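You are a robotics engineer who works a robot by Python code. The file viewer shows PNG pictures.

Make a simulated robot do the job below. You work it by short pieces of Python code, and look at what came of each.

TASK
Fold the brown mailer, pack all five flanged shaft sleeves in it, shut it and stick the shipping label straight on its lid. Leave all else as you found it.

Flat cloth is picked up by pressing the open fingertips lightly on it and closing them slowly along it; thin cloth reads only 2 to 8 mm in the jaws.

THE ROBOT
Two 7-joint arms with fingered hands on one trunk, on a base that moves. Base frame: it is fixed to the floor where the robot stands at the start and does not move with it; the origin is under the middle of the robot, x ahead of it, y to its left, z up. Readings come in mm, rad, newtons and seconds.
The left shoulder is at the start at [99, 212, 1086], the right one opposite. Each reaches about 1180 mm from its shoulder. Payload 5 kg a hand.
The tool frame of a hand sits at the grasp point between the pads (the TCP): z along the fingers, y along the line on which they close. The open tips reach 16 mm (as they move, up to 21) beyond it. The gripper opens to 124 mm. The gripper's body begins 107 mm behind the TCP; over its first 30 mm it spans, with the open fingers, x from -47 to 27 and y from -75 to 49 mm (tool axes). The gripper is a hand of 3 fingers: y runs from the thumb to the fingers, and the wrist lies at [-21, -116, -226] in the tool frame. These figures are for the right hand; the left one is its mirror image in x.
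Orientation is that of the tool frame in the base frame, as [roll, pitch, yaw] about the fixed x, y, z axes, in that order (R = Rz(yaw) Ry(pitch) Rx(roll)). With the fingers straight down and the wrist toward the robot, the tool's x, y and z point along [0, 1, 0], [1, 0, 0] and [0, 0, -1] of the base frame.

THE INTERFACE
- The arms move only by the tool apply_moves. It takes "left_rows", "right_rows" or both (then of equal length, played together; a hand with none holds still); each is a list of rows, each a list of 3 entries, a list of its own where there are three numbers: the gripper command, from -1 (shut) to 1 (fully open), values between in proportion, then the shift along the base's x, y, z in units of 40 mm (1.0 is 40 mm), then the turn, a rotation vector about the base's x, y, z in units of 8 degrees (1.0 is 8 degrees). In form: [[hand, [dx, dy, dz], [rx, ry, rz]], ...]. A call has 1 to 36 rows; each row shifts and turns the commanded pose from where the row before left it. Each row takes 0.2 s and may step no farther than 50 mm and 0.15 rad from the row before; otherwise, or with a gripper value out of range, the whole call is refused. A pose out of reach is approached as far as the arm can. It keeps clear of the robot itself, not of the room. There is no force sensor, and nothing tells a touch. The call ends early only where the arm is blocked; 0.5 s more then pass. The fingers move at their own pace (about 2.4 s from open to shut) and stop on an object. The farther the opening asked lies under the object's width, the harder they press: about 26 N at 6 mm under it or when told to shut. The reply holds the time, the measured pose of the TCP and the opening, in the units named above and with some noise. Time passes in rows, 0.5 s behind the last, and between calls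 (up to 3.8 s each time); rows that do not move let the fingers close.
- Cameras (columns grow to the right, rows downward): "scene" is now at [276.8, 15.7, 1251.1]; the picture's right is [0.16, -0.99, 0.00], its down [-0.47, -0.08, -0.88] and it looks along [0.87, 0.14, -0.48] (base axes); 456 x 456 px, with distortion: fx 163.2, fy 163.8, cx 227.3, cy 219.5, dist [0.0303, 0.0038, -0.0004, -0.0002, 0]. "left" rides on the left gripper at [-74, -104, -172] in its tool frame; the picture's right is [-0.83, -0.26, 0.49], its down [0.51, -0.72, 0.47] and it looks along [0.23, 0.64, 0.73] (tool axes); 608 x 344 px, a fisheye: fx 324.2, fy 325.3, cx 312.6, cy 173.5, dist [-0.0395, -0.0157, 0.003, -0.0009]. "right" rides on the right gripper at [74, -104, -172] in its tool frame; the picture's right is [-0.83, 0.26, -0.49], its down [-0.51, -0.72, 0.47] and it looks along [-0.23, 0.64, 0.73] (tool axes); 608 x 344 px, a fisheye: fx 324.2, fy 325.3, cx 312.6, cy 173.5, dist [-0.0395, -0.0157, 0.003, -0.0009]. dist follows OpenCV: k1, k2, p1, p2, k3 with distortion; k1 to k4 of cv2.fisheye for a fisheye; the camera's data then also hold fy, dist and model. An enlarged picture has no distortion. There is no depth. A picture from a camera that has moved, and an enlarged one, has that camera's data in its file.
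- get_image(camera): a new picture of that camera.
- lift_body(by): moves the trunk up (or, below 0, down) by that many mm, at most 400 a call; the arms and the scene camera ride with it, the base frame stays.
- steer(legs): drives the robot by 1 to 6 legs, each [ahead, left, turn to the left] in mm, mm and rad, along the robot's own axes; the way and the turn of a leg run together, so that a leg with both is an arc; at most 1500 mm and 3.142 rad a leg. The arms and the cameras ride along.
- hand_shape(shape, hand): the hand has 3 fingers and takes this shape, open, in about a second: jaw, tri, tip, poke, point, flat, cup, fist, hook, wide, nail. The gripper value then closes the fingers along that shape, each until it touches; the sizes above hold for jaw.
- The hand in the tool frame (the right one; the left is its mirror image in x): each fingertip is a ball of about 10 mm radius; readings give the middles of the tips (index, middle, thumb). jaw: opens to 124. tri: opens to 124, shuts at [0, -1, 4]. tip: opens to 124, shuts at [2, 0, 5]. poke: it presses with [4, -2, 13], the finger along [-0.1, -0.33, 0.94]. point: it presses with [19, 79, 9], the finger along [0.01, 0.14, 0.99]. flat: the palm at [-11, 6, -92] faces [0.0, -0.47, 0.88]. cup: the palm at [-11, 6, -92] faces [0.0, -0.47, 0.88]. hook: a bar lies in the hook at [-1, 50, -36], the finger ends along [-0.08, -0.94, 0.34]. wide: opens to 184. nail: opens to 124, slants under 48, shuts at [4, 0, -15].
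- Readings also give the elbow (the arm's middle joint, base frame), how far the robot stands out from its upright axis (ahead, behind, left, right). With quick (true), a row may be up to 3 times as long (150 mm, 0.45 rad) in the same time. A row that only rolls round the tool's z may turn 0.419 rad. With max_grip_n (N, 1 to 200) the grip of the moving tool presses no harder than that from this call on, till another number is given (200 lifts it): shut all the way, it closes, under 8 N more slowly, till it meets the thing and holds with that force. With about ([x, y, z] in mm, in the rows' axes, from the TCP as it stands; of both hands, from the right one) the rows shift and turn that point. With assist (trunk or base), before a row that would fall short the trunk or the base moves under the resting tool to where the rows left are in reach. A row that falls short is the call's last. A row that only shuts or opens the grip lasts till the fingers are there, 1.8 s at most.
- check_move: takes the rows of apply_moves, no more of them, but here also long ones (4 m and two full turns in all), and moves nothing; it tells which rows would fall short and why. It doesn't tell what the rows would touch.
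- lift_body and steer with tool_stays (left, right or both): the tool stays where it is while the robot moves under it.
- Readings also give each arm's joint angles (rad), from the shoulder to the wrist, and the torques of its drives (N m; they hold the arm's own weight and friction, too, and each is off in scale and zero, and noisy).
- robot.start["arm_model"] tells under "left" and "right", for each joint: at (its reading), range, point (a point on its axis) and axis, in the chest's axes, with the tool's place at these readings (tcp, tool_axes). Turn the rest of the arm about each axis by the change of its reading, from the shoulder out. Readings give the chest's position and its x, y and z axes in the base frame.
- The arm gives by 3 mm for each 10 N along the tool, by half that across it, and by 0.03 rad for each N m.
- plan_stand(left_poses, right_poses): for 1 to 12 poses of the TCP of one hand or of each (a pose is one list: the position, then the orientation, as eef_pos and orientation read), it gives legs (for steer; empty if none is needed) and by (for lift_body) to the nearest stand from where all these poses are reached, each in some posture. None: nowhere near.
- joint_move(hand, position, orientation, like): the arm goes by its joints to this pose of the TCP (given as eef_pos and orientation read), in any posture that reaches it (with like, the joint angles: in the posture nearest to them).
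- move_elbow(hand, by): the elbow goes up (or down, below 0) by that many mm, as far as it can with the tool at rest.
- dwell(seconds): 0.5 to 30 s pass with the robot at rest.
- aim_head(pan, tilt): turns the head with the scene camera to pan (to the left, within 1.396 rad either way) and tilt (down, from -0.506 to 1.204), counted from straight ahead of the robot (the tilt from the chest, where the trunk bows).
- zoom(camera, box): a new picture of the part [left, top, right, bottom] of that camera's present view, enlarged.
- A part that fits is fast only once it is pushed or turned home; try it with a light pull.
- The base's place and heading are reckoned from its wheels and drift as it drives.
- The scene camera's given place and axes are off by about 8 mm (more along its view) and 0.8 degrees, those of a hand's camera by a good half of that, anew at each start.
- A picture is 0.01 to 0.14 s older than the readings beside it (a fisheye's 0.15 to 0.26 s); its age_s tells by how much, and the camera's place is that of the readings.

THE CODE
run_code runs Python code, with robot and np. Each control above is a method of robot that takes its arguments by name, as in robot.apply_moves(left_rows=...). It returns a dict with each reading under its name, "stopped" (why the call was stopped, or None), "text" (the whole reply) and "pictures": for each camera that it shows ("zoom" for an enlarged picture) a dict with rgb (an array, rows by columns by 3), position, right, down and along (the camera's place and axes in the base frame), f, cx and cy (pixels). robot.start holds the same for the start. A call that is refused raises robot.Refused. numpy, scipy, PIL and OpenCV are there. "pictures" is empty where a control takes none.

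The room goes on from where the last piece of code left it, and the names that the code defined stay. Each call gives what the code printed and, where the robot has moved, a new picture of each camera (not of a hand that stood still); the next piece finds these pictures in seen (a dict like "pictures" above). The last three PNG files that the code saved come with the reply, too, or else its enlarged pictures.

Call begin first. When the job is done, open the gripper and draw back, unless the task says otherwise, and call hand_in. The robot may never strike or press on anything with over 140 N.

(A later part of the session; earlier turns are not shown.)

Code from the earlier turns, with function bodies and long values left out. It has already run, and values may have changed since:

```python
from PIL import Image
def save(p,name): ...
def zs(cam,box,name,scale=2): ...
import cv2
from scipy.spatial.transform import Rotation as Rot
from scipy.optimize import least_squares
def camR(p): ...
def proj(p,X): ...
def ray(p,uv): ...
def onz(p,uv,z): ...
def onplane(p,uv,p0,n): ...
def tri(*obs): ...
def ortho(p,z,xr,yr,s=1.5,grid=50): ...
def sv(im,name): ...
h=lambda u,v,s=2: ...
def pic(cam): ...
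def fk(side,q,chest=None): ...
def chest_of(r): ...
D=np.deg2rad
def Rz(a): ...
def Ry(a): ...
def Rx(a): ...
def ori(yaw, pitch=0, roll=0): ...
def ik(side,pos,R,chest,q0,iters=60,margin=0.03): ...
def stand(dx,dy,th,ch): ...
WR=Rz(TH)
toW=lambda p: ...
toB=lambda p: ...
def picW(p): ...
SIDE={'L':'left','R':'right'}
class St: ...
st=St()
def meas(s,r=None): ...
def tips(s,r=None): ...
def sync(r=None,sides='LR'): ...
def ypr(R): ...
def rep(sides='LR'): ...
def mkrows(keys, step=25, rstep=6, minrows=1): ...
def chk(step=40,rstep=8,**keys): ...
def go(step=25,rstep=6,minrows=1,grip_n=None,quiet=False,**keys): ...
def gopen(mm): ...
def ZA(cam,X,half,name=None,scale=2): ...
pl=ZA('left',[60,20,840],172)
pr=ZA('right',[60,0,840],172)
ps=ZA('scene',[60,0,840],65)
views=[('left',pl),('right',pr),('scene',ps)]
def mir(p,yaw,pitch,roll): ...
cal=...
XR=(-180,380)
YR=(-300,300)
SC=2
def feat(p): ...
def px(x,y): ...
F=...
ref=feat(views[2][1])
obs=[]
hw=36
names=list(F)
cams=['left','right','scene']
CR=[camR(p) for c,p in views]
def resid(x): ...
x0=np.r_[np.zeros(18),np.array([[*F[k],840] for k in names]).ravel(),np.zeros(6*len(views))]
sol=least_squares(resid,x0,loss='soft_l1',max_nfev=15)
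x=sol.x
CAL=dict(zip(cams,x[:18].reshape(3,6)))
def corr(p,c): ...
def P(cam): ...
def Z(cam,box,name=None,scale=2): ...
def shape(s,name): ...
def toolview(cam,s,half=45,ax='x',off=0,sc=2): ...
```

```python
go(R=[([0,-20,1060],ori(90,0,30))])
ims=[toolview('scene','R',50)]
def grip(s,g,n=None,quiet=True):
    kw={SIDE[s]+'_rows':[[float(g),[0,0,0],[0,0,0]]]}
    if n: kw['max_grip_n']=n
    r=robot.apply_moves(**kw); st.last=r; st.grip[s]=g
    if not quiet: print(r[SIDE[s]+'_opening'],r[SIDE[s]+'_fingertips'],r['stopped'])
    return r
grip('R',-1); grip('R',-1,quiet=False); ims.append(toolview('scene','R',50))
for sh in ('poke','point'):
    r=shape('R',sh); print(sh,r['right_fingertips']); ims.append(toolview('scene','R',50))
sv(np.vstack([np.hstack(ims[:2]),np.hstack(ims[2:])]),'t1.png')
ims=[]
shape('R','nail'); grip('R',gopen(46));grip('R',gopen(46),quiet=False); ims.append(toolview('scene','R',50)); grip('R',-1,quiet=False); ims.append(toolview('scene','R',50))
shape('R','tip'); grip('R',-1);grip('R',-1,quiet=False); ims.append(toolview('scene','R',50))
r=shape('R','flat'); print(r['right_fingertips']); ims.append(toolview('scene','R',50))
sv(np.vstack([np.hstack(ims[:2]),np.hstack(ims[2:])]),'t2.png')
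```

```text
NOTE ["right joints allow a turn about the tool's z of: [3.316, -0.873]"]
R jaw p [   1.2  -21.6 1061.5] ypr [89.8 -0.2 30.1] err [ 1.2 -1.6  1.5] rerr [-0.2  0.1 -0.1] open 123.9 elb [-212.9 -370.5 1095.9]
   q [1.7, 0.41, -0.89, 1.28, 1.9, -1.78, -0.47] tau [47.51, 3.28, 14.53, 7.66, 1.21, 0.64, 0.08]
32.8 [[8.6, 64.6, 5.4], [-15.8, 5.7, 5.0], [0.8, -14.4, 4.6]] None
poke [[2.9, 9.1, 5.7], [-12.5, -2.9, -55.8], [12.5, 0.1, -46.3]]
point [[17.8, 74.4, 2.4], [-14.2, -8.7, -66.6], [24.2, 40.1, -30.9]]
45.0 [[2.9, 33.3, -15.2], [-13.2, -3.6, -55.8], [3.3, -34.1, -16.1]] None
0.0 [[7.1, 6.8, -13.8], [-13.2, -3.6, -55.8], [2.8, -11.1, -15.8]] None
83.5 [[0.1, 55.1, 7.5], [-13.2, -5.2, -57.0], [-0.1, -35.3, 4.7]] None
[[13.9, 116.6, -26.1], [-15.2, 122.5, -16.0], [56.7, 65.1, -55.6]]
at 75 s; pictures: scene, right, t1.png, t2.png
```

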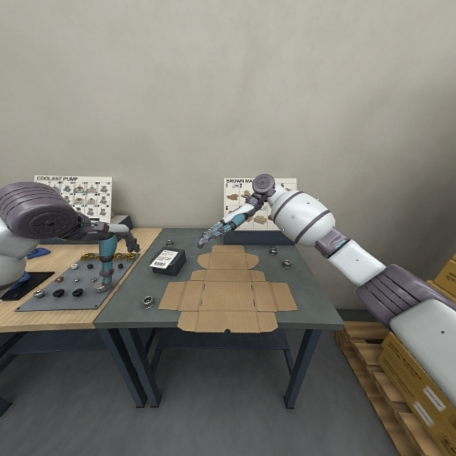

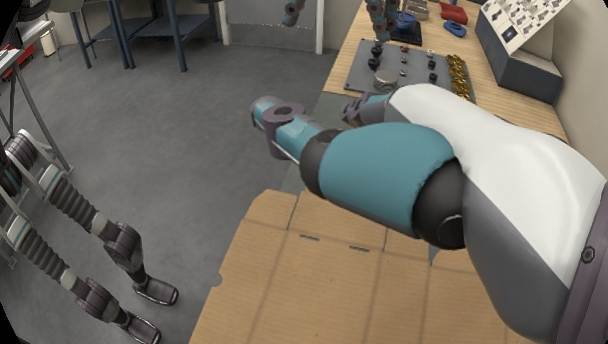

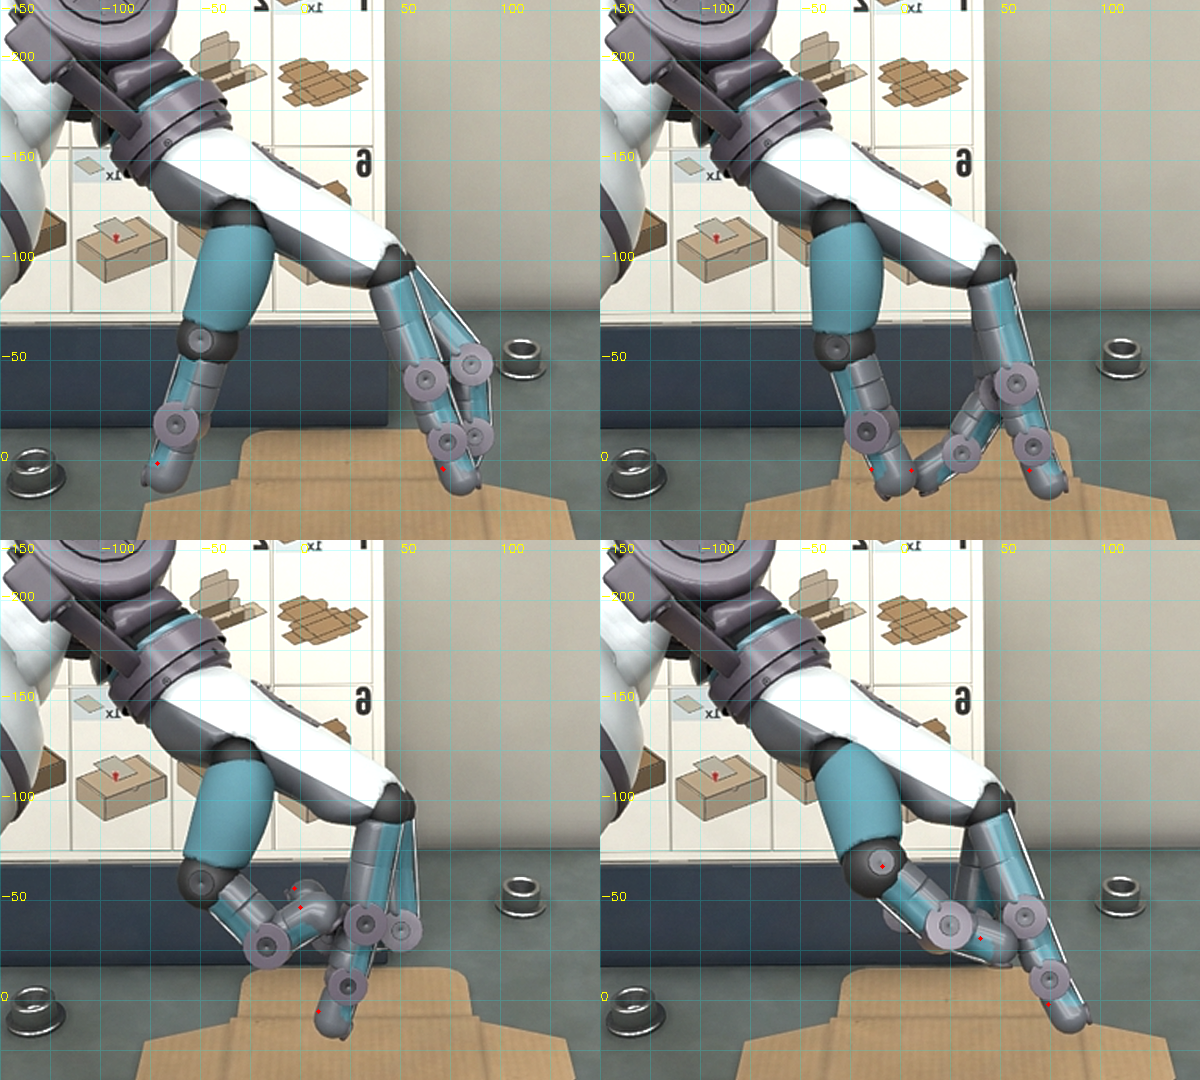

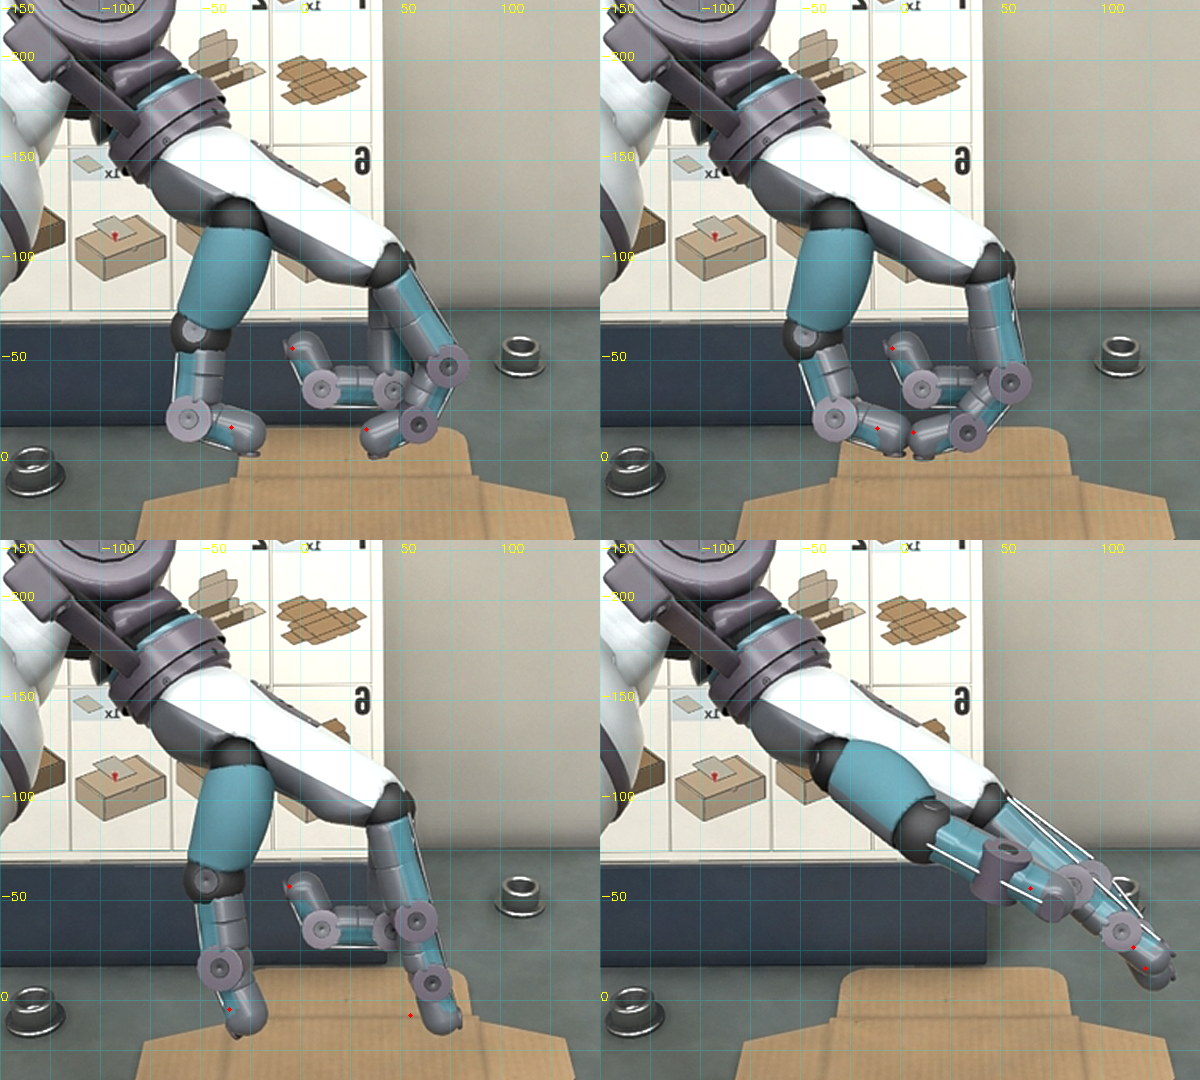

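```python
_go=go
def go(step=25,rstep=6,minrows=1,grip_n=None,quiet=False,**keys):
    rows,poses=mkrows(keys,step,rstep,minrows); N=len(next(iter(rows.values())))
    for a in range(0,N,36):
        kw={SIDE[s]+'_rows':rows[s][a:a+36] for s in rows}
        if grip_n: kw['max_grip_n']=grip_n
        r=robot.apply_moves(**kw); st.last=r
        for s in rows:
            p,R,g=poses[s][min(a+36,N)-1]; st.cmd[s]=(p,R); st.grip[s]=g
        st.log.append(r['text'])
        extra=[l for l in r['text'].split('\n') if not l.startswith(('time_s','left_','right_','trunk travel','robot x','stands out','chest ','head pan','left joints allow','right joints allow'))]
        if extra: print('NOTE',extra)
        if r['stopped']:
            print('STOPPED',r['stopped']); rep(''.join(rows)); sync(sides=''.join(rows)); raise RuntimeError('stopped')
    if not quiet: rep(''.join(rows))
    return r
shape('R','jaw')
go(R=[([0,-80,1000],ori(20,0,0))],L=[([0,100,1000],ori(-20,0,0))])
for i in range(3):
    grip('R',-1,quiet=False); 
for i in range(2):
    grip('L',-1,quiet=False)
def mark(cam,X,half,pts,name,scale=2,lines=None):
    p=ZA(cam,X,half); im=cv2.resize(np.asarray(p['rgb']).astype('uint8'),None,fx=scale,fy=scale,interpolation=cv2.INTER_CUBIC); im=np.clip(im*1.3,0,255).astype('uint8')
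    for q in pts:
        u,v=(proj(p,q)[0]+.5)*scale-.5; rad=10*p['f']*scale/np.linalg.norm(q-p['position'])
        cv2.circle(im,(int(round(u)),int(round(v))),int(round(rad)),(255,0,0),1)
    for l in (lines or []):
        uv=((proj(p,l)+.5)*scale-.5); cv2.polylines(im,[np.round(uv*8).astype('int32')],False,(0,255,0),1,cv2.LINE_AA,3)
    sv(im,name); return p
st.last=robot.dwell(seconds=.5)
T=np.vstack([tips('L'),tips('R')])
mark('scene',T.mean(0),38,T,'m1.png'); mark('left',T.mean(0),120,T,'m2.png',1.5); mark('right',T.mean(0),120,T,'m3.png',1.5)
```

```text
R jaw p [ -0.  -83.3 999.7] ypr [19.7  0.1  0.1] err [-0.  -3.3 -0.3] rerr [ 0.1 -0.1 -0.3] open 118.7 elb [-305.8 -510.3 1085.7]
   q [1.59, 0.76, -1.01, 2.04, 0.91, -1.45, 0.76] tau [37.94, 6.56, 17.56, 4.24, -0.79, 0.87, 0.04]
L jaw p [ -1.3 101.7 998.5] ypr [-19.7  -0.4  -0.2] err [-1.3  1.7 -1.5] rerr [-0.   0.5  0.3] open 123.8 elb [-315.4  470.6  992.7]
   q [1.36, 0.6, -0.7, 2.02, 0.79, -1.63, 0.58] tau [39.66, 6.57, 12.77, 8.19, -0.71, 1.5, 0.36]
0.0 [[8.8, 5.8, 5.0], [-14.4, 6.4, 5.8], [-0.8, -10.2, 3.1]] None
0.0 [[5.2, 5.3, 4.9], [-14.8, 2.4, 3.2], [-1.9, -6.6, 1.4]] None
0.0 [[9.1, 3.3, 5.3], [-14.8, 2.4, 3.2], [-0.6, -6.2, 1.9]] None
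0.0 [[-8.2, 6.0, 5.5], [16.6, 4.3, 5.4], [0.3, -9.5, 3.8]] None
0.0 [[-12.5, 3.7, 5.0], [16.1, 2.4, 3.1], [0.0, -4.3, 2.1]] None
at 94 s; pictures: scene, right, left, m1.png, m2.png, m3.png
```

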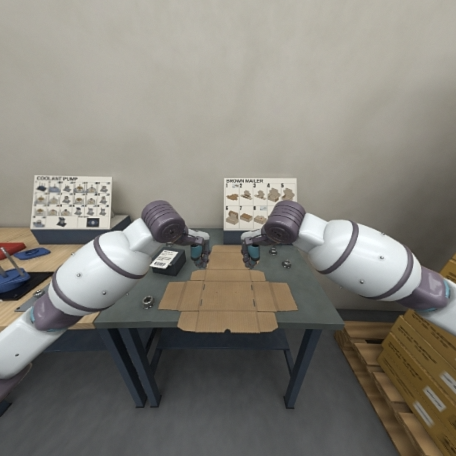

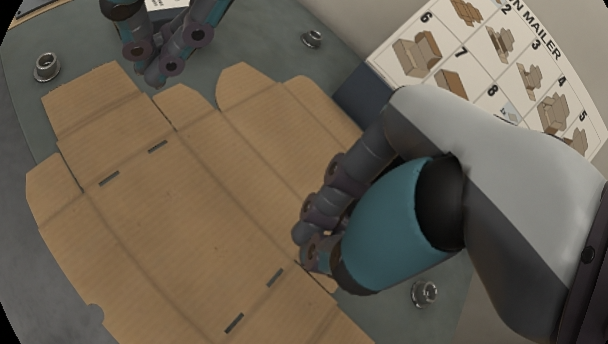

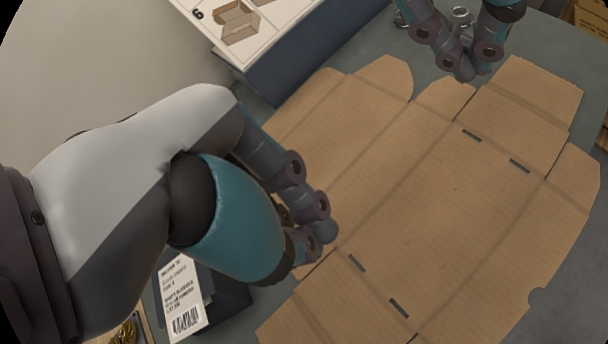

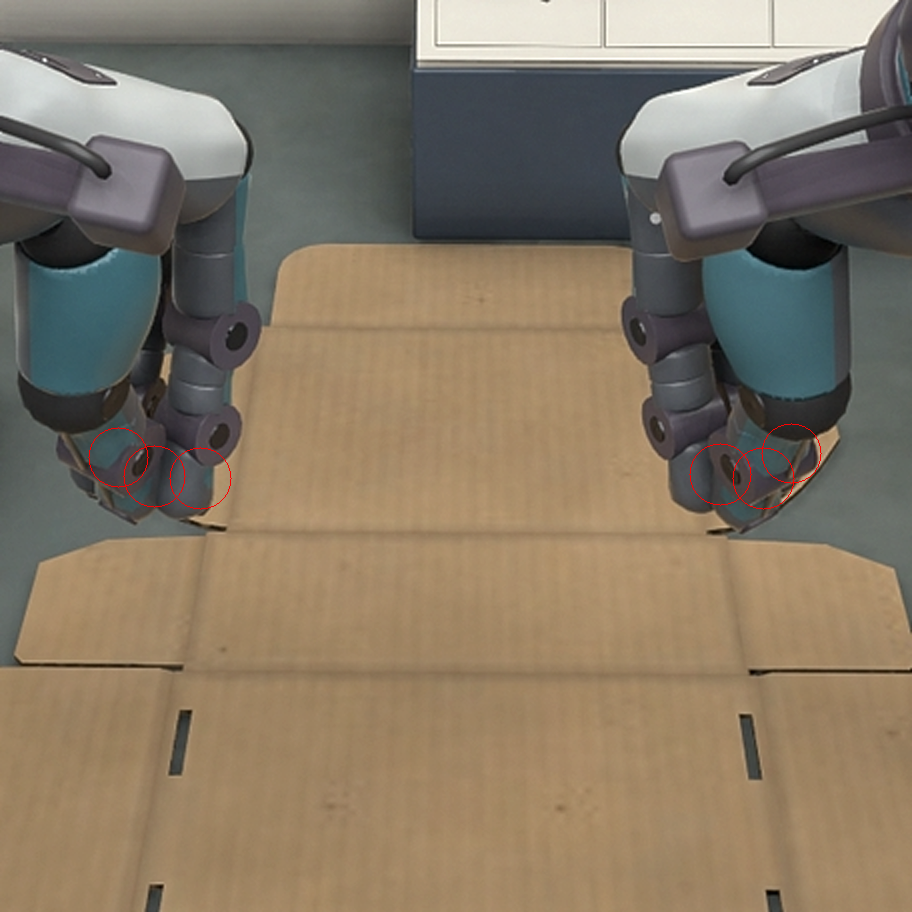

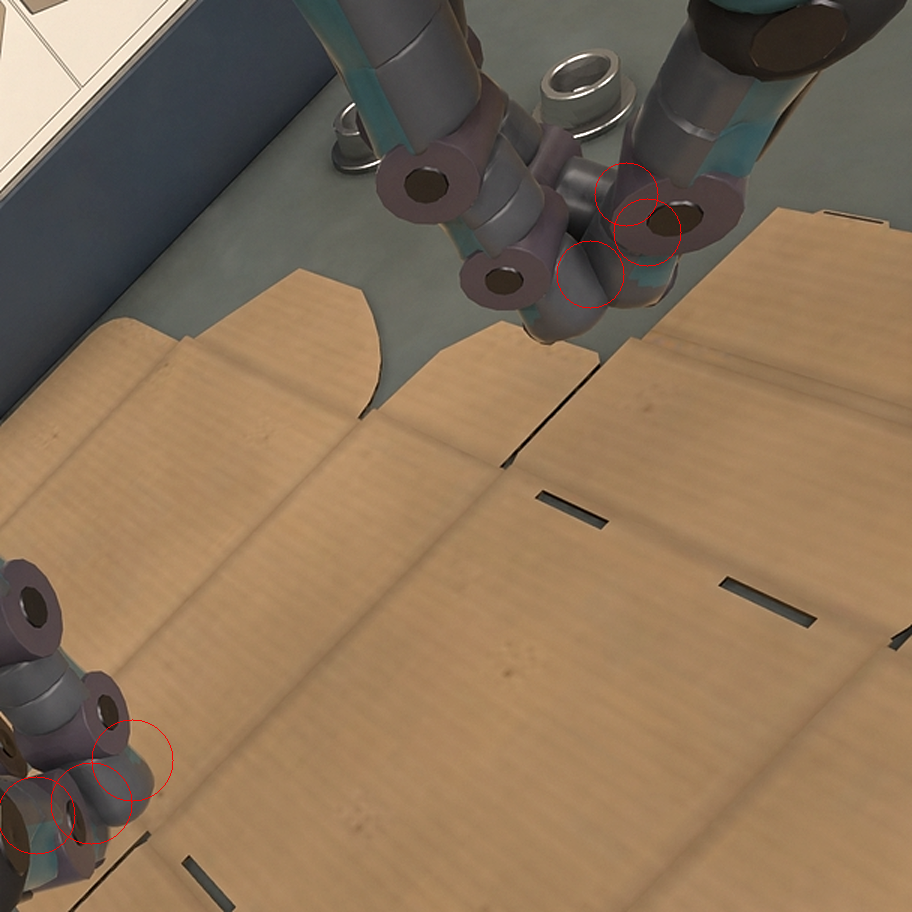

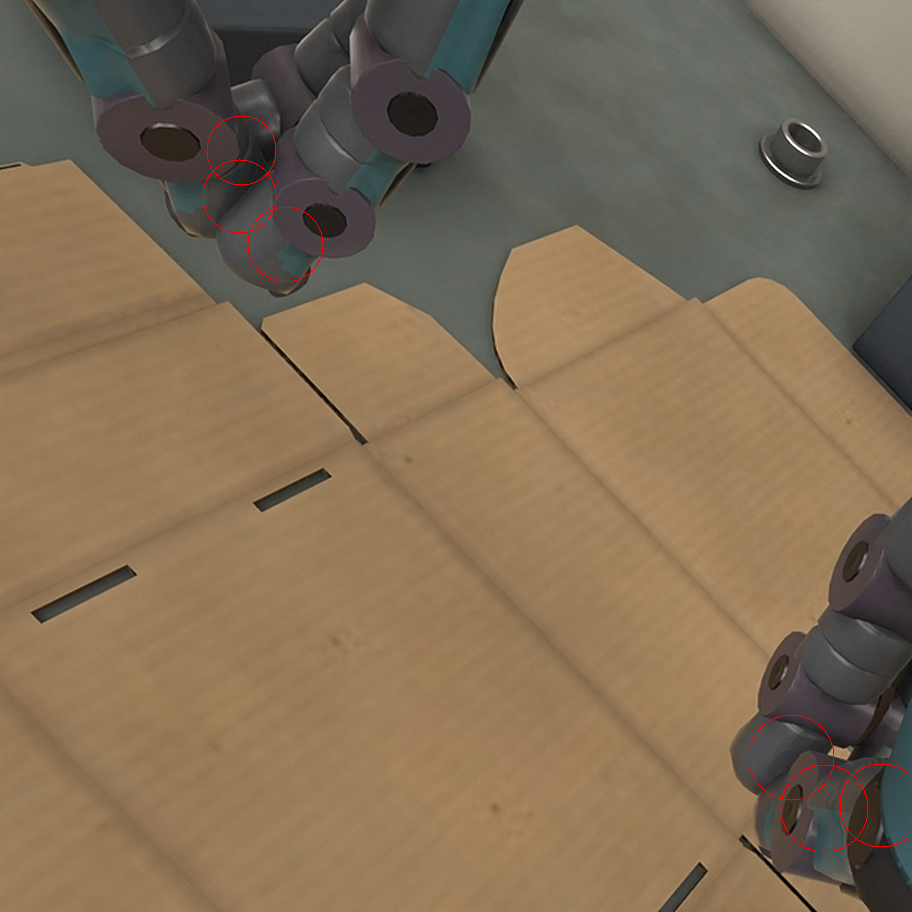

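```python
grip('L',1);grip('R',1)
go(R=[([-20,-130,1000],ori(20,10,0))],L=[([-20,130,1000],ori(-20,10,0))],quiet=True)
shape('R','point'); shape('L','point'); st.last=robot.dwell(seconds=1)
print(st.last['left_fingertips'],st.last['right_fingertips'])
def crop(cam,X,mm=40,N=400):
    # virtual pinhole view centred on X, mm half-size at X
    p0=P(cam); d=np.linalg.norm(X-p0['position']); half=max(12,int(1.5*mm/d*p0['f']*1.3)); p=ZA(cam,X,half)
    a=(X-p['position'])/d; rr=np.cross(a,[0,0,1.]); rr/=np.linalg.norm(rr); dn=np.cross(a,rr)
    q={'position':p['position'],'right':rr,'down':dn,'along':a,'f':N/2*d/mm,'cx':N/2,'cy':N/2}
    U,V=np.meshgrid(np.arange(N),np.arange(N)); Pn=p['position']+d*(a+((U-N/2)/q['f'])[...,None]*rr+((V-N/2)/q['f'])[...,None]*dn)
    uv=proj(p,Pn.reshape(-1,3)).reshape(N,N,2).astype('float32')
    q['rgb']=np.clip(cv2.remap(np.asarray(p['rgb']).astype('uint8'),uv[...,0],uv[...,1],cv2.INTER_CUBIC)*1.35,0,255).astype('uint8'); return q
def circ(q,X,r=10,col=(255,0,0)):
    u,v=proj(q,X)[0]; cv2.circle(q['rgb'],(int(round(u)),int(round(v))),int(round(r*q['f']/np.linalg.norm(X-q['position']))),col,1,cv2.LINE_AA)
cr={}
for s in 'LR':
    for c in ('scene','left','right'):
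        q=crop(c,tips(s)[0]); circ(q,tips(s)[0]); cr[s,c]=q
sv(np.vstack([np.hstack([cr[s,c]['rgb'] for c in ('scene','left','right')]) for s in 'LR']),'m1.png')
```

```text
[[-18.0, 73.4, 3.2], [12.5, -7.1, -69.9], [-23.0, 36.9, -32.2]] [[19.2, 77.4, 0.3], [-13.5, -7.8, -70.1], [23.8, 37.3, -33.6]]
at 113 s; pictures: scene, right, left, m1.png
```

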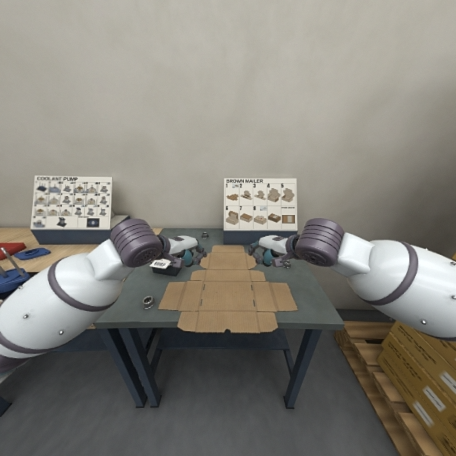

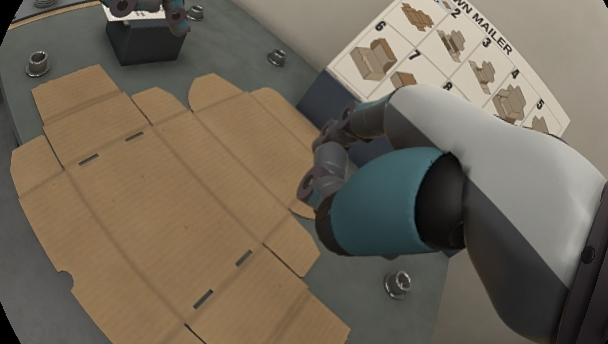

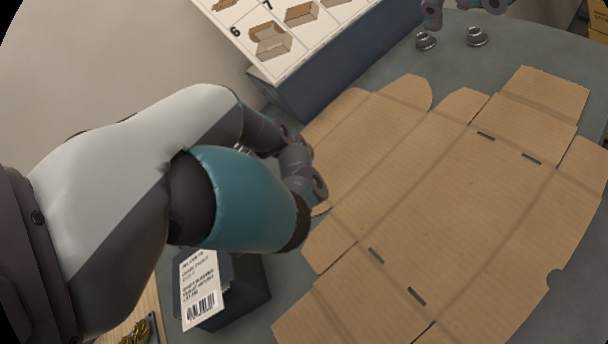

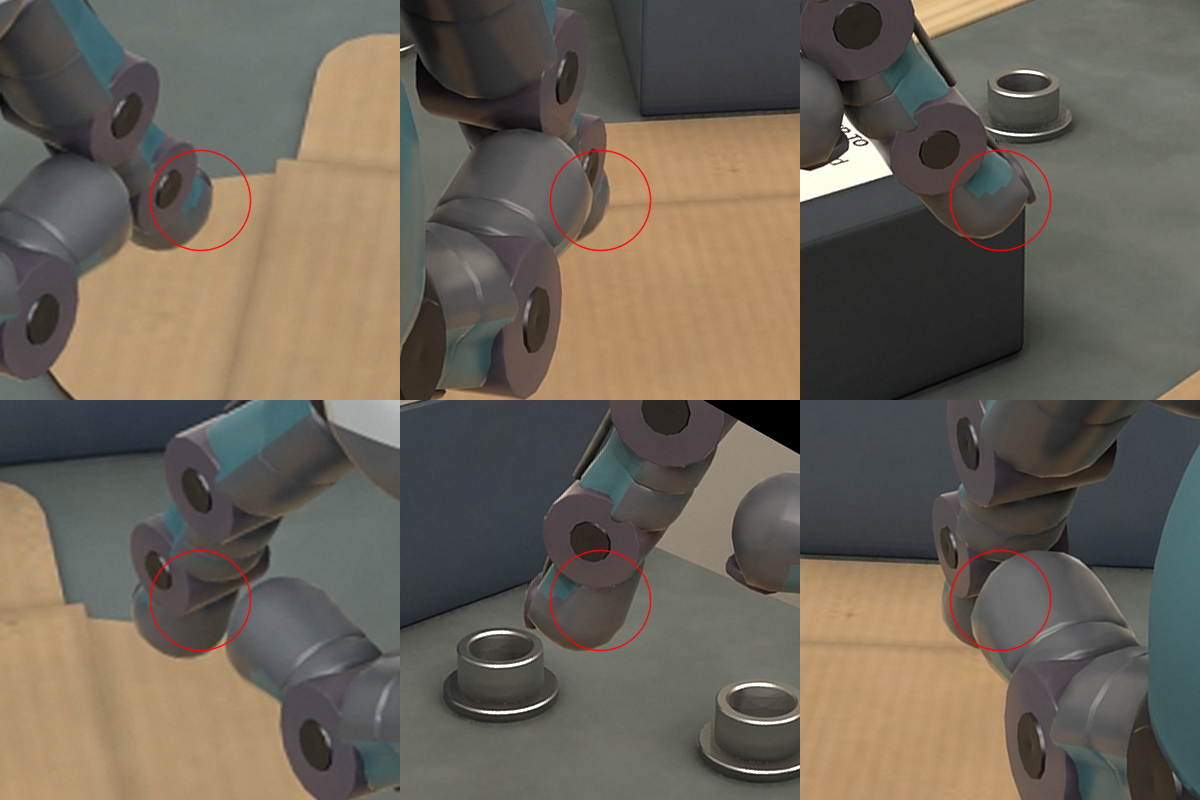

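```python
cc={'L':[(163,200),(159,196),(181,188)],'R':[(181,207),(179,200),(191,198)]}
for s in 'LR':
    X,e=tri(*[(cr[s,c],uv) for c,uv in zip(('scene','left','right'),cc[s])]); p,R=meas(s)
    print(s,X,e,'dW',X-tips(s)[0],'tool',R.T@(X-p),'dtool',R.T@(X-tips(s)[0]))
```

```text
L [  42.    96.9 1007.6] [1.3, 0.9, 0.4] dW [ 2.5  7.8 -1.2] tool [-9.8 72.9  4.3] dtool [ 8.2 -0.5  1.1]
R [  47.6  -83.6 1012.6] [1.7, 1.3, 0.8] dW [ 2.6  2.8 -1.4] tool [20.9 80.5  2.3] dtool [1.7 3.1 2. ]
at 113 s; pictures: none, as the robot has not moved
```

```python
OFF={'L':np.array([7.5,-0.5,1.]),'R':np.array([1.7,3.,2.])}
def tipT(s,i=0): return np.array(st.last[SIDE[s]+'_fingertips'][i])+OFF[s]
def tipW(s,i=0): p,R=meas(s); return p+R@tipT(s,i)
def force(s,r0,r1=None):
    r1=r1 or st.last; n=SIDE[s]; p,R,Pj,A=fk(n,r1[n+'_joint angles'],chest_of(r1)); J=np.cross(A,p-Pj)/1000
    dt=np.array(r1[n+'_joint torques'])-np.array(r0[n+'_joint torques']); w=1/np.array([1.5,1.5,1,1,.2,.2,.1])
    f=np.linalg.lstsq(J*w[:,None],dt*w,rcond=None)[0]; return WR.T@f
go(R=[([-200,-200,1000],ori(25,30,0))],quiet=True)
shape('L','jaw'); grip('L',gopen(70),quiet=False)
go(L=[([25,10,930],ori(-90,0,0))],quiet=True)
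go(L=[([25,10,866],ori(-90,0,0))]); r0=st.last
for z in (860,857,854,851):
    go(L=[([25,10,z],None)],quiet=True); print(z,meas('L')[0],force('L',r0),st.last['left_fingertips'],[round(tipW('L',i)[2],1) for i in range(3)])
```

```text
NOTE ['right hand out of reach, approached as far as the arm can: row 6 (row 6: joint 4 at its end (1 is at the shoulder); short by 23.0 mm and 0.035 rad)']
69.9 [[-8.1, 43.6, 4.9], [15.4, 44.6, 4.3], [-0.1, -45.7, 3.7]] None
L jaw p [ 22.9   9.6 866.8] ypr [-90.1   0.1  -0.2] err [-2.1 -0.4  0.8] rerr [-0.1  0.2 -0.1] open 69.9 elb [-280.3  403.4  981.4]
   q [1.4, 0.45, -0.87, 1.53, 1.41, -1.41, -0.77] tau [45.59, 2.87, 13.29, 10.62, 0.84, 1.14, 0.35]
860 [ 24.9  10.8 860.3] [ 0.  -0.1 -0.2] [[-8.1, 43.6, 4.9], [15.4, 44.6, 4.3], [-0.1, -45.7, 3.7]] [np.float64(854.4), np.float64(855.0), np.float64(855.6)]
857 [ 23.4  10.3 859.3] [-0.1 -0.4 -1.7] [[-8.1, 43.6, 4.9], [15.6, 44.3, 4.4], [-0.1, -45.7, 3.7]] [np.float64(853.5), np.float64(853.9), np.float64(854.5)]
854 [ 23.   10.7 859.2] [-0.9  0.4 -8.3] [[-8.1, 43.6, 4.9], [15.6, 44.3, 4.4], [0.1, -45.8, 3.0]] [np.float64(853.3), np.float64(853.8), np.float64(855.2)]
851 [ 24.   10.8 860.1] [ -2.7  -0.1 -14.5] [[-8.3, 44.9, 4.9], [16.5, 44.8, 5.5], [1.5, -46.1, 2.8]] [np.float64(854.4), np.float64(853.9), np.float64(856.1)]
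at 124 s; pictures: scene, right, left
```

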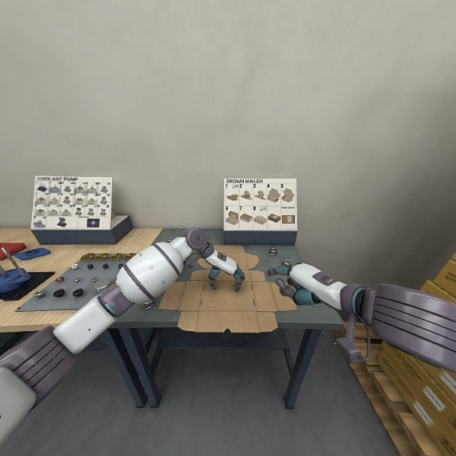

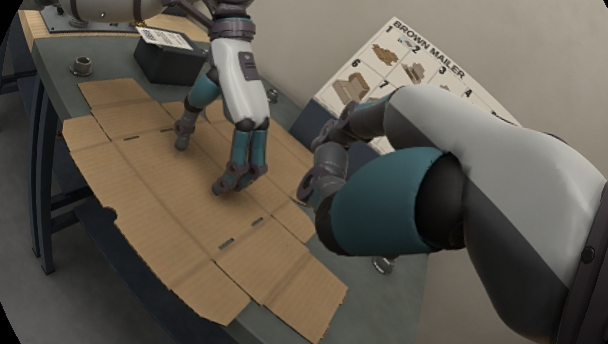

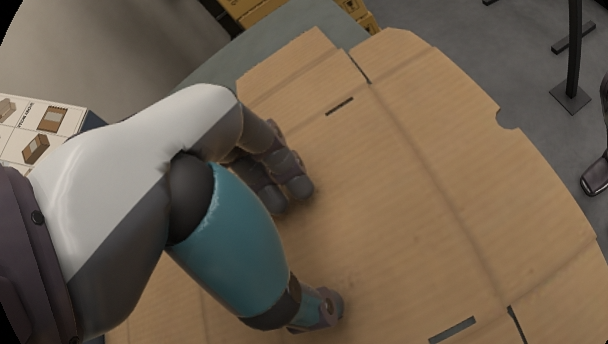

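```python
def go(step=25,rstep=6,minrows=1,grip_n=None,quiet=False,check=True,**keys):
    rows,poses=mkrows(keys,step,rstep,minrows); N=len(next(iter(rows.values())))
    for a in range(0,N,36):
        kw={SIDE[s]+'_rows':rows[s][a:a+36] for s in rows}
        if check:
            c=robot.check_move(**kw)
            if not c['text'].startswith('every row is in reach'):
                print('CHECK',a,N,c['text']); raise RuntimeError('unreachable')
        if grip_n: kw['max_grip_n']=grip_n
        r=robot.apply_moves(**kw); st.last=r
        for s in rows:
            p,R,g=poses[s][min(a+36,N)-1]; st.cmd[s]=(p,R); st.grip[s]=g
        st.log.append(r['text'])
        extra=[l for l in r['text'].split('\n') if not l.startswith(('time_s','left_','right_','trunk travel','robot x','stands out','chest ','head pan','left joints allow','right joints allow'))]
        if extra: print('NOTE',extra)
        if r['stopped'] or any('out of reach' in l for l in extra):
            print('STOPPED',r['stopped']); rep(''.join(rows)); sync(sides=''.join(rows)); raise RuntimeError('stopped')
    if not quiet: rep(''.join(rows))
    return r
rep(); sync(sides='R')
def at(s,X,R,g=None,i=0,t=None):
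    t=tipT(s,i) if t is None else np.array(t); return (np.array(X,float)-R@t,R,g)
def arcF(th,rad=58,v=-35,off=12): 
    t=D(th); return np.array([-72-rad*np.cos(t)-off*np.sin(t),v,839+rad*np.sin(t)-off*np.cos(t)])
RF=ori(30,48)
path=[at('R',[-175,-90,900],RF),at('R',[-175,-35,815],RF),at('R',[-132,-35,815],RF)]+[at('R',arcF(a),RF) for a in (0,30,60,90,120)]
_=chk(R=path,step=45)
```

```text
L jaw p [ 24.   10.8 860.1] ypr [-90.2   0.3   0.2] err [-1.   0.8  9.1] rerr [-0.3 -0.2 -0.2] open 69.8 elb [-287.   399.6  978. ]
   q [1.39, 0.45, -0.87, 1.53, 1.4, -1.4, -0.79] tau [34.43, 4.23, 6.36, 7.19, 0.01, -0.35, 0.24]
R point p [-134.3 -178.   999.2] ypr [23.2 22.6  0.4] err [65.7 22.  -0.8] rerr [-2.7  6.9 -1.7] open 118.8 elb [-522.9 -661.4 1131.4]
   q [1.21, 1.3, -0.88, 2.51, 0.56, -0.93, 0.97] tau [18.86, 19.53, 14.85, 4.69, -1.1, 1.26, 0.02]
right hand would fall short: row 1, 2, 3, 4 (row 1: joint 4 at its end (1 is at the shoulder); short by 32.0 mm and 0.087 rad; another posture of the arm reaches the last pose; with assist the robot looks for a place from which the rows are in reach)
right fingertips at the last pose, as now bent (base frame): [[755.0, -60.0, 895.0], [699.0, -160.0, 878.0], [716.0, -93.0, 887.0]]
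at 124 s; pictures: scene
```

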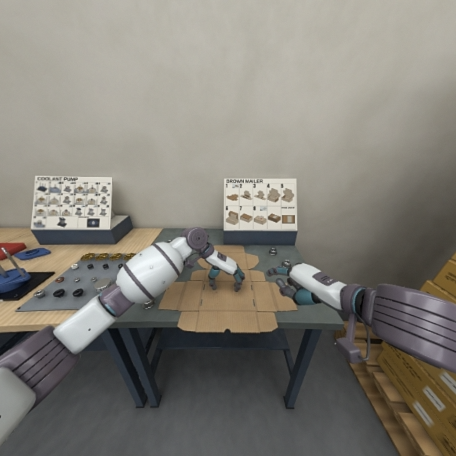

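```python
go(R=[([-130,-180,930],ori(25,25))],quiet=True)
go(R=[at('R',[-150,-90,890],ori(30,40)),at('R',[-180,-60,870],RF),at('R',[-180,-35,815],RF),at('R',[-135,-35,815],RF)])
print(tipW('R'))
mark('scene',tipW('R'),45,[tipW('R')],'m1.png')
```

```text
R point p [-172.4  -79.8  757.5] ypr [30.1 47.9  0. ] err [0.3 1.2 1.8] rerr [-0.1  0.1  0.1] open 118.8 elb [-633.5 -567.4  914. ]
   q [0.44, 0.91, -0.8, 2.18, -1.12, -0.45, 1.72] tau [12.05, 19.1, 10.88, 15.75, -0.53, -0.12, -0.06]
[-134.7  -33.7  816.7]
at 129 s; pictures: scene, right, m1.png
```

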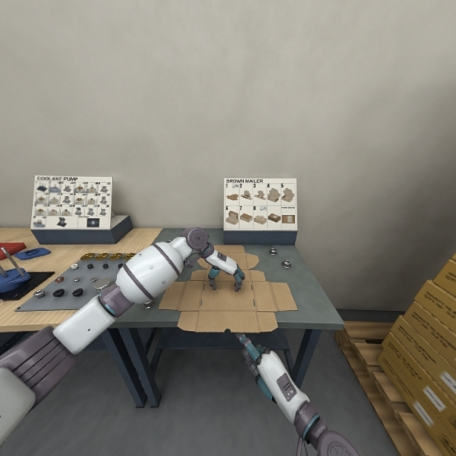

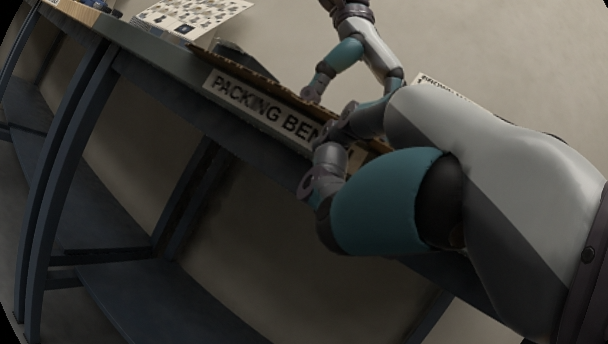

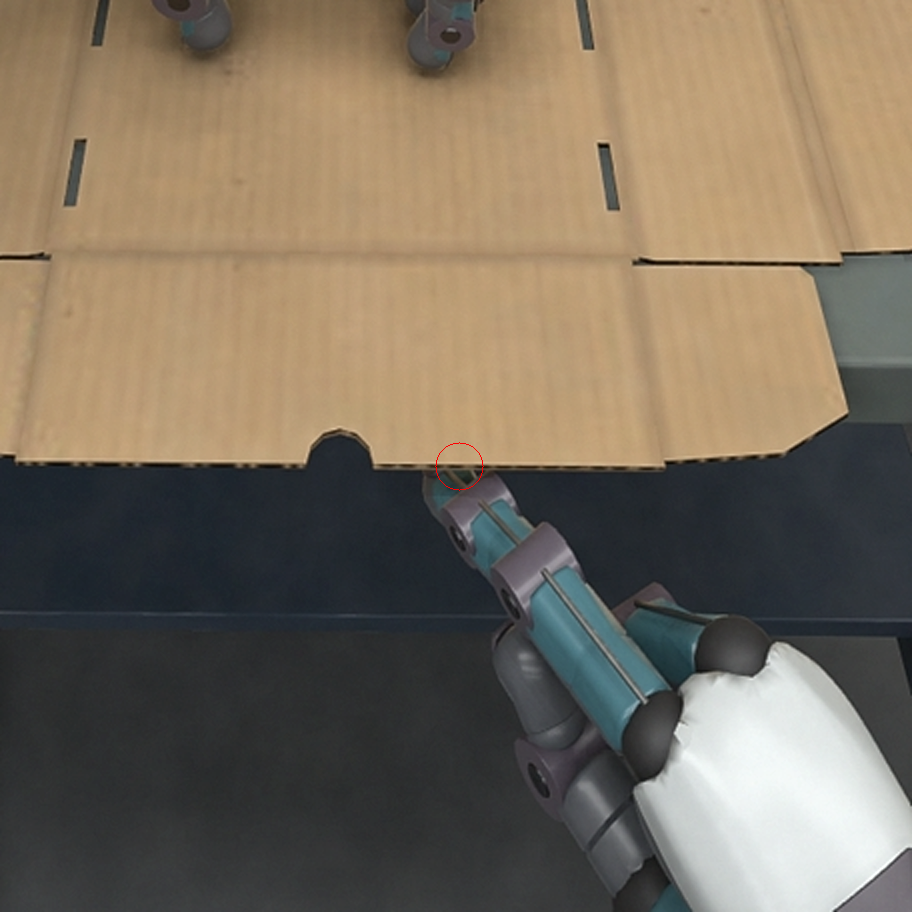

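```python
def mirp(l): return [(u,-v) for u,v in l]
PAN={}
PAN['base']=(None,None,None,[(-70.3,-110),(70.3,-110),(70.3,110),(-70.3,110)])
PAN['F']=('base',(-70.3,0),(0,1),[(-70.3,106.5),(-144.5,106.5),(-144.5,10),(-134.5,0),(-144.5,-10),(-144.5,-106.5),(-70.3,-106.5)])
PAN['B']=('base',(70.3,0),(0,-1),[(70.3,106.5),(144.5,106.5),(144.5,-106.5),(70.3,-106.5)])
PAN['lid']=('B',(144.5,0),(0,-1),[(144.5,99),(281,99),(281,-99),(144.5,-99)])
PAN['T']=('lid',(281,0),(0,-1),[(281,93.5),(332,93.5),(345,88),(350,75),(350,-75),(345,-88),(332,-93.5),(281,-93.5)])
for sd,sg in (('L',1),('R',-1)):
    m=(lambda l:l) if sg>0 else mirp; ax=(sg,0)
    PAN['eF'+sd]=('F',(0,106.5*sg),ax,m([(-73.5,106.5),(-73.5,172.5),(-127,172.5),(-139.5,148),(-142.5,106.5)]))
    PAN['eB'+sd]=('B',(0,106.5*sg),ax,m([(73.5,106.5),(73.5,172.5),(127,172.5),(139.5,148),(142.5,106.5)]))
    PAN['S'+sd]=('base',(0,110*sg),ax,m([(-72,110),(-72,185),(72,185),(72,110)]))
    PAN['P'+sd]=('S'+sd,(0,185*sg),ax,m([(-68.5,185),(-68.5,192),(68.5,192),(68.5,185)]))
    PAN['I'+sd]=('P'+sd,(0,192*sg),ax,m([(-68.5,192),(-64.5,263),(64.5,263),(68.5,192)]))
    PAN['D'+sd]=('lid',(0,99*sg),ax,m([(146,99),(150,116),(162,134),(182,151),(206,163.5),(252,163.5),(275,99)]))
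BX={'x':-2.,'y':6.3,'yaw':0.,'z':838.8,'pitch':0.,'roll':0.}; ANG={k:0. for k in PAN}
def TF(k,ang=None,bx=None):
    ang=ANG if ang is None else ang; bx=BX if bx is None else bx
    if k=='base': return Rz(bx['yaw'])@Ry(bx['pitch'])@Rx(bx['roll']),np.array([bx['x'],bx['y'],bx['z']])
    par,h,ax,_=PAN[k]; R,t=TF(par,ang,bx); h=np.array([*h,0.]); Ri=Rot.from_rotvec(np.array([*ax,0.])*D(ang[k])).as_matrix()
    return R@Ri,t+R@(h-Ri@h)
def PW(k,uvw,ang=None,bx=None):
    R,t=TF(k,ang,bx); a=np.atleast_2d(np.array(uvw,float))
    if a.shape[1]==2: a=np.c_[a,np.zeros(len(a))]
    o=a@R.T+t; return o[0] if np.ndim(uvw)==1 else o
def outl(ang=None,bx=None,keys=None):
    L=[]
    for k in (keys or PAN):
        pl=np.array(PAN[k][3]+PAN[k][3][:1],float); pl=np.vstack([np.linspace(a,b,6) for a,b in zip(pl[:-1],pl[1:])]); L.append(PW(k,pl,ang,bx))
    if keys is None or 'base' in keys:
        for a in (-37,37):
            for b in (-103.2,103.2): L.append(PW('base',[(a-14.5,b,1),(a+14.5,b,1)],ang,bx))
    return L
def show(cam,X,mm,name=None,N=900,model=True,tipsof='',keys=None,q=None):
    q=q or crop(cam,np.array(X,float),mm,N); im=q['rgb'].copy()
    if model:
        ov=im.copy()
        for l in outl(keys=keys):
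            uv=proj(q,l)
            if np.abs(uv).max()<1e4: cv2.polylines(ov,[np.round(uv*8).astype('int32')],False,(0,255,0),1,cv2.LINE_AA,3)
        im=cv2.addWeighted(im,.45,ov,.55,0)
    qq=dict(q,rgb=im)
    for s in tipsof:
        for i in ((0,) if st.last[SIDE[s]+'_shape'] in('point','poke') else (0,1,2)): circ(qq,tipW(s,i))
    if name: sv(im,name)
    q['ov']=im; return q
def crop(cam,X,mm=40,N=400):
    p0=P(cam); d=np.linalg.norm(X-p0['position']); a=(X-p0['position'])/d; rr=np.cross(a,[0,0,1.]); rr/=np.linalg.norm(rr); dn=np.cross(a,rr)
    q={'right':rr,'down':dn,'along':a,'f':N/2*d/mm,'cx':N/2,'cy':N/2}
    U,V=np.meshgrid(np.arange(N),np.arange(N)); dirs=(a+((U-N/2)/q['f'])[...,None]*rr+((V-N/2)/q['f'])[...,None]*dn).reshape(-1,3)*d
    uv0=proj(p0,p0['position']+dirs).reshape(N,N,2).astype('float32'); H,Wd=p0['rgb'].shape[:2]
    base=cv2.remap(np.asarray(p0['rgb']).astype('uint8'),uv0[...,0],uv0[...,1],cv2.INTER_CUBIC)
    c=uv0[N//2,N//2]; half=int(np.clip(1.05*np.abs(uv0[[0,N//2,N-1,N//2],[N//2,0,N//2,N-1]]-c).max(),12,H//2))
    u=int(np.clip(c[0],half,Wd-half)); v=int(np.clip(c[1],half,H-half)); p=Z(cam,[u-half,v-half,u+half,v+half])
    uv=proj(p,p['position']+dirs).reshape(N,N,2).astype('float32'); n=p['rgb'].shape[0]
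    im=cv2.remap(np.asarray(p['rgb']).astype('uint8'),uv[...,0],uv[...,1],cv2.INTER_CUBIC); ok=(uv.min(2)>1)&(uv.max(2)<n-2)
    q['position']=p['position']; q['rgb']=np.clip(np.where(ok[...,None],im,base)*1.3,0,255).astype('uint8'); q['cam']=cam; return q
go(R=[at('R',arcF(a),RF) for a in (-5,10,25,45)],step=8)
ANG['F']=45
show('scene',[-40,0,860],190,'m1.png',tipsof='LR'); show('left',[-80,0,860],150,'m2.png',tipsof='LR');
```

```text
R point p [-157.9  -78.4  811.4] ypr [29.9 47.9 -0.2] err [ 1.3  2.7 -0.8] rerr [-0.2  0.  -0.1] open 0.2 elb [-599.2 -586.4  942.1]
   q [0.55, 0.97, -0.86, 2.27, -0.9, -0.51, 1.58] tau [16.69, 19.67, 12.17, 15.74, -1.23, -0.1, 0.28]
at 132 s; pictures: scene, right, m1.png, m2.png
```

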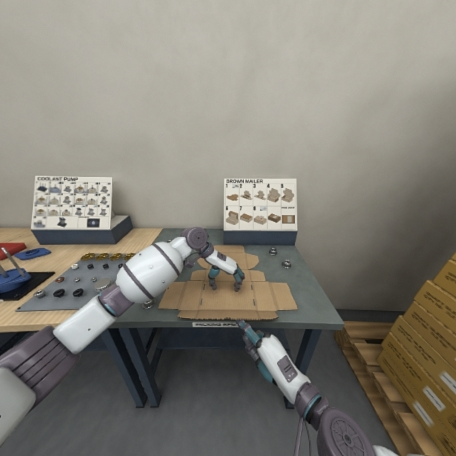

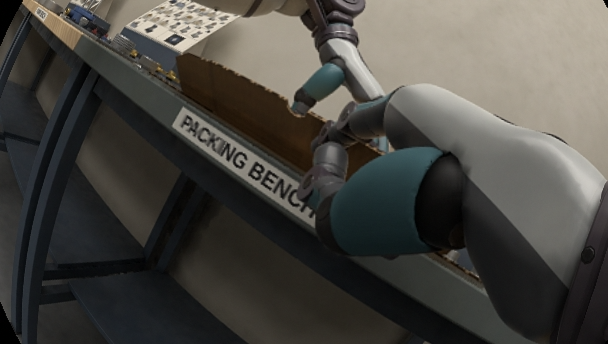

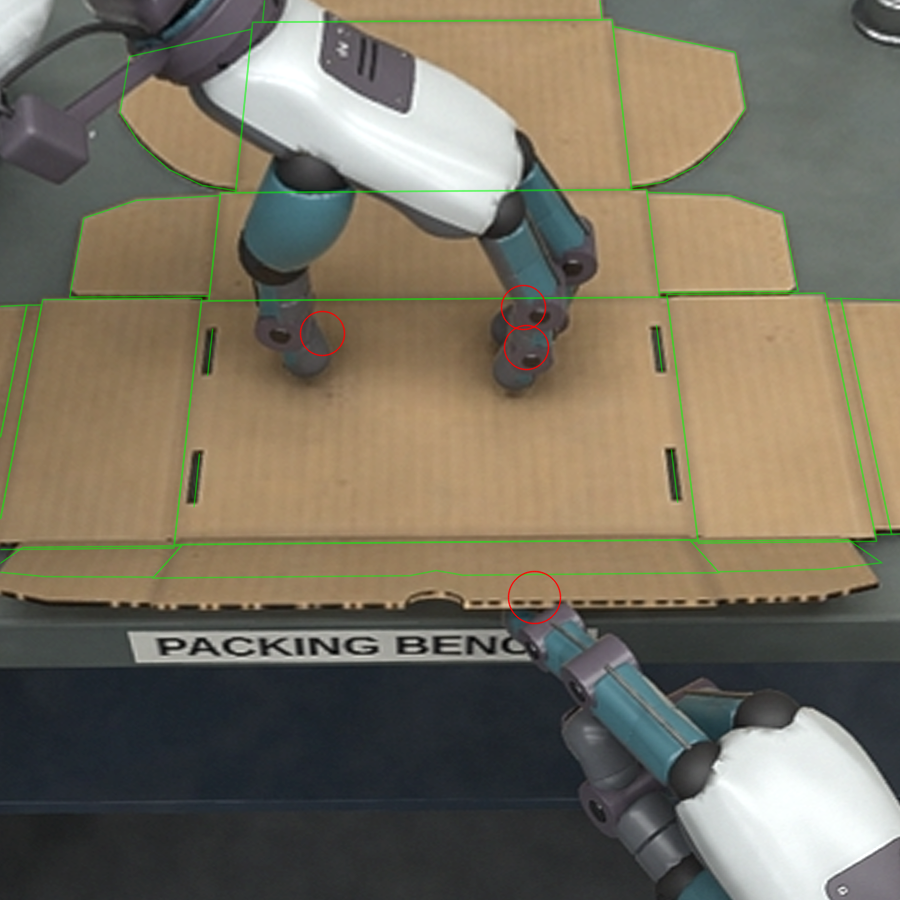

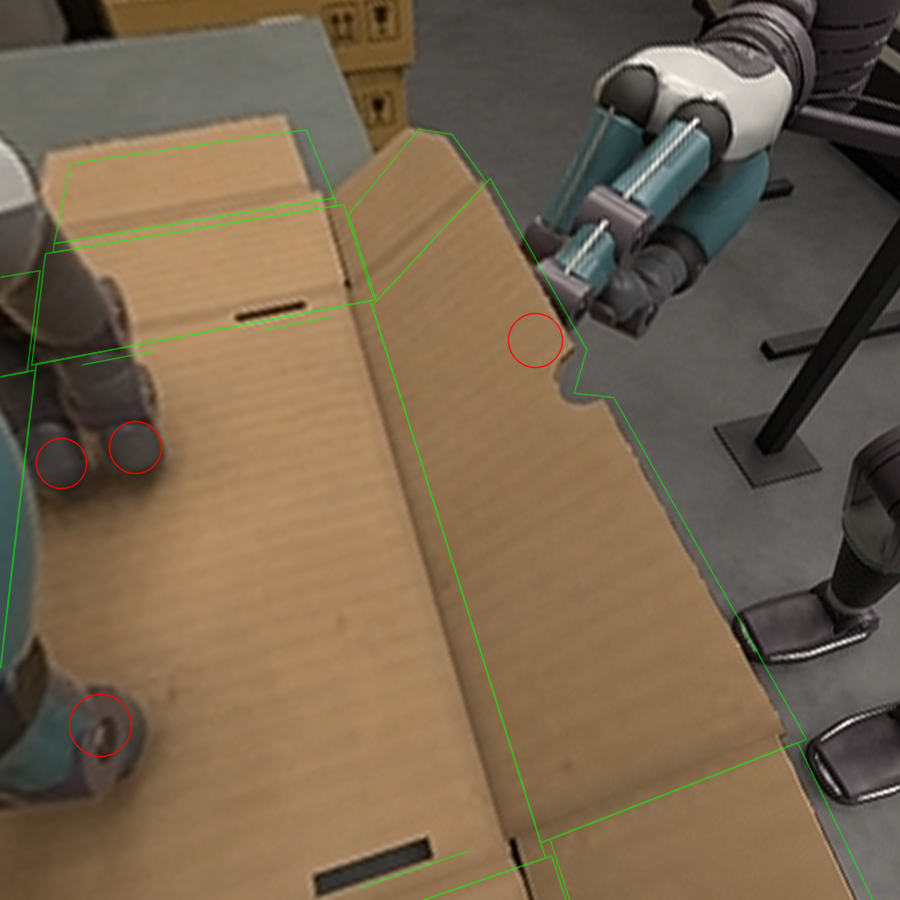

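```python
OFF={'L':np.zeros(3),'R':np.zeros(3)}
rb=st.last
go(R=[at('R',arcF(a),RF) for a in (60,75,90)],step=8); print(force('R',rb), st.last['right_fingertips'])
ANG['F']=90
q1=show('scene',[-40,0,860],190,tipsof='LR',N=600); q3=show('left',[-70,0,870],150,tipsof='LR',N=600)
go(R=[at('R',arcF(a),RF) for a in (70,50)]+[at('R',arcF(50)+[-50,0,0],RF)],step=8)
robot.dwell(seconds=2)
q2=show('scene',[-40,0,860],190,tipsof='LR',N=600); q4=show('left',[-70,0,870],150,tipsof='LR',N=600)
sv(np.vstack([np.hstack([q1['ov'],q2['ov']]),np.hstack([q3['ov'],q4['ov']])]),'m1.png')
```

```text
R point p [-117.8  -75.   840.4] ypr [30.3 48.  -0.2] err [1.  3.2 0.8] rerr [-0.2 -0.2  0.3] open 0.2 elb [-561.1 -582.3  947.4]
   q [0.68, 0.97, -0.88, 2.25, -0.73, -0.51, 1.49] tau [18.84, 19.71, 13.63, 14.05, -1.19, -0.61, 0.33]
[ 5.8  1.9 -1.3] [[20.5, 80.7, -1.4], [-13.5, -7.8, -70.1], [23.8, 37.3, -33.6]]
R point p [-203.3  -77.4  815.7] ypr [30.  48.  -0.1] err [0.8 1.8 0.9] rerr [-0.  -0.1  0. ] open 118.9 elb [-628.8 -591.7  949.8]
   q [0.45, 1.0, -0.84, 2.34, -0.98, -0.55, 1.6] tau [10.94, 20.13, 9.09, 15.98, -0.9, -0.08, 0.14]
at 139 s; pictures: scene, right, m1.png
```

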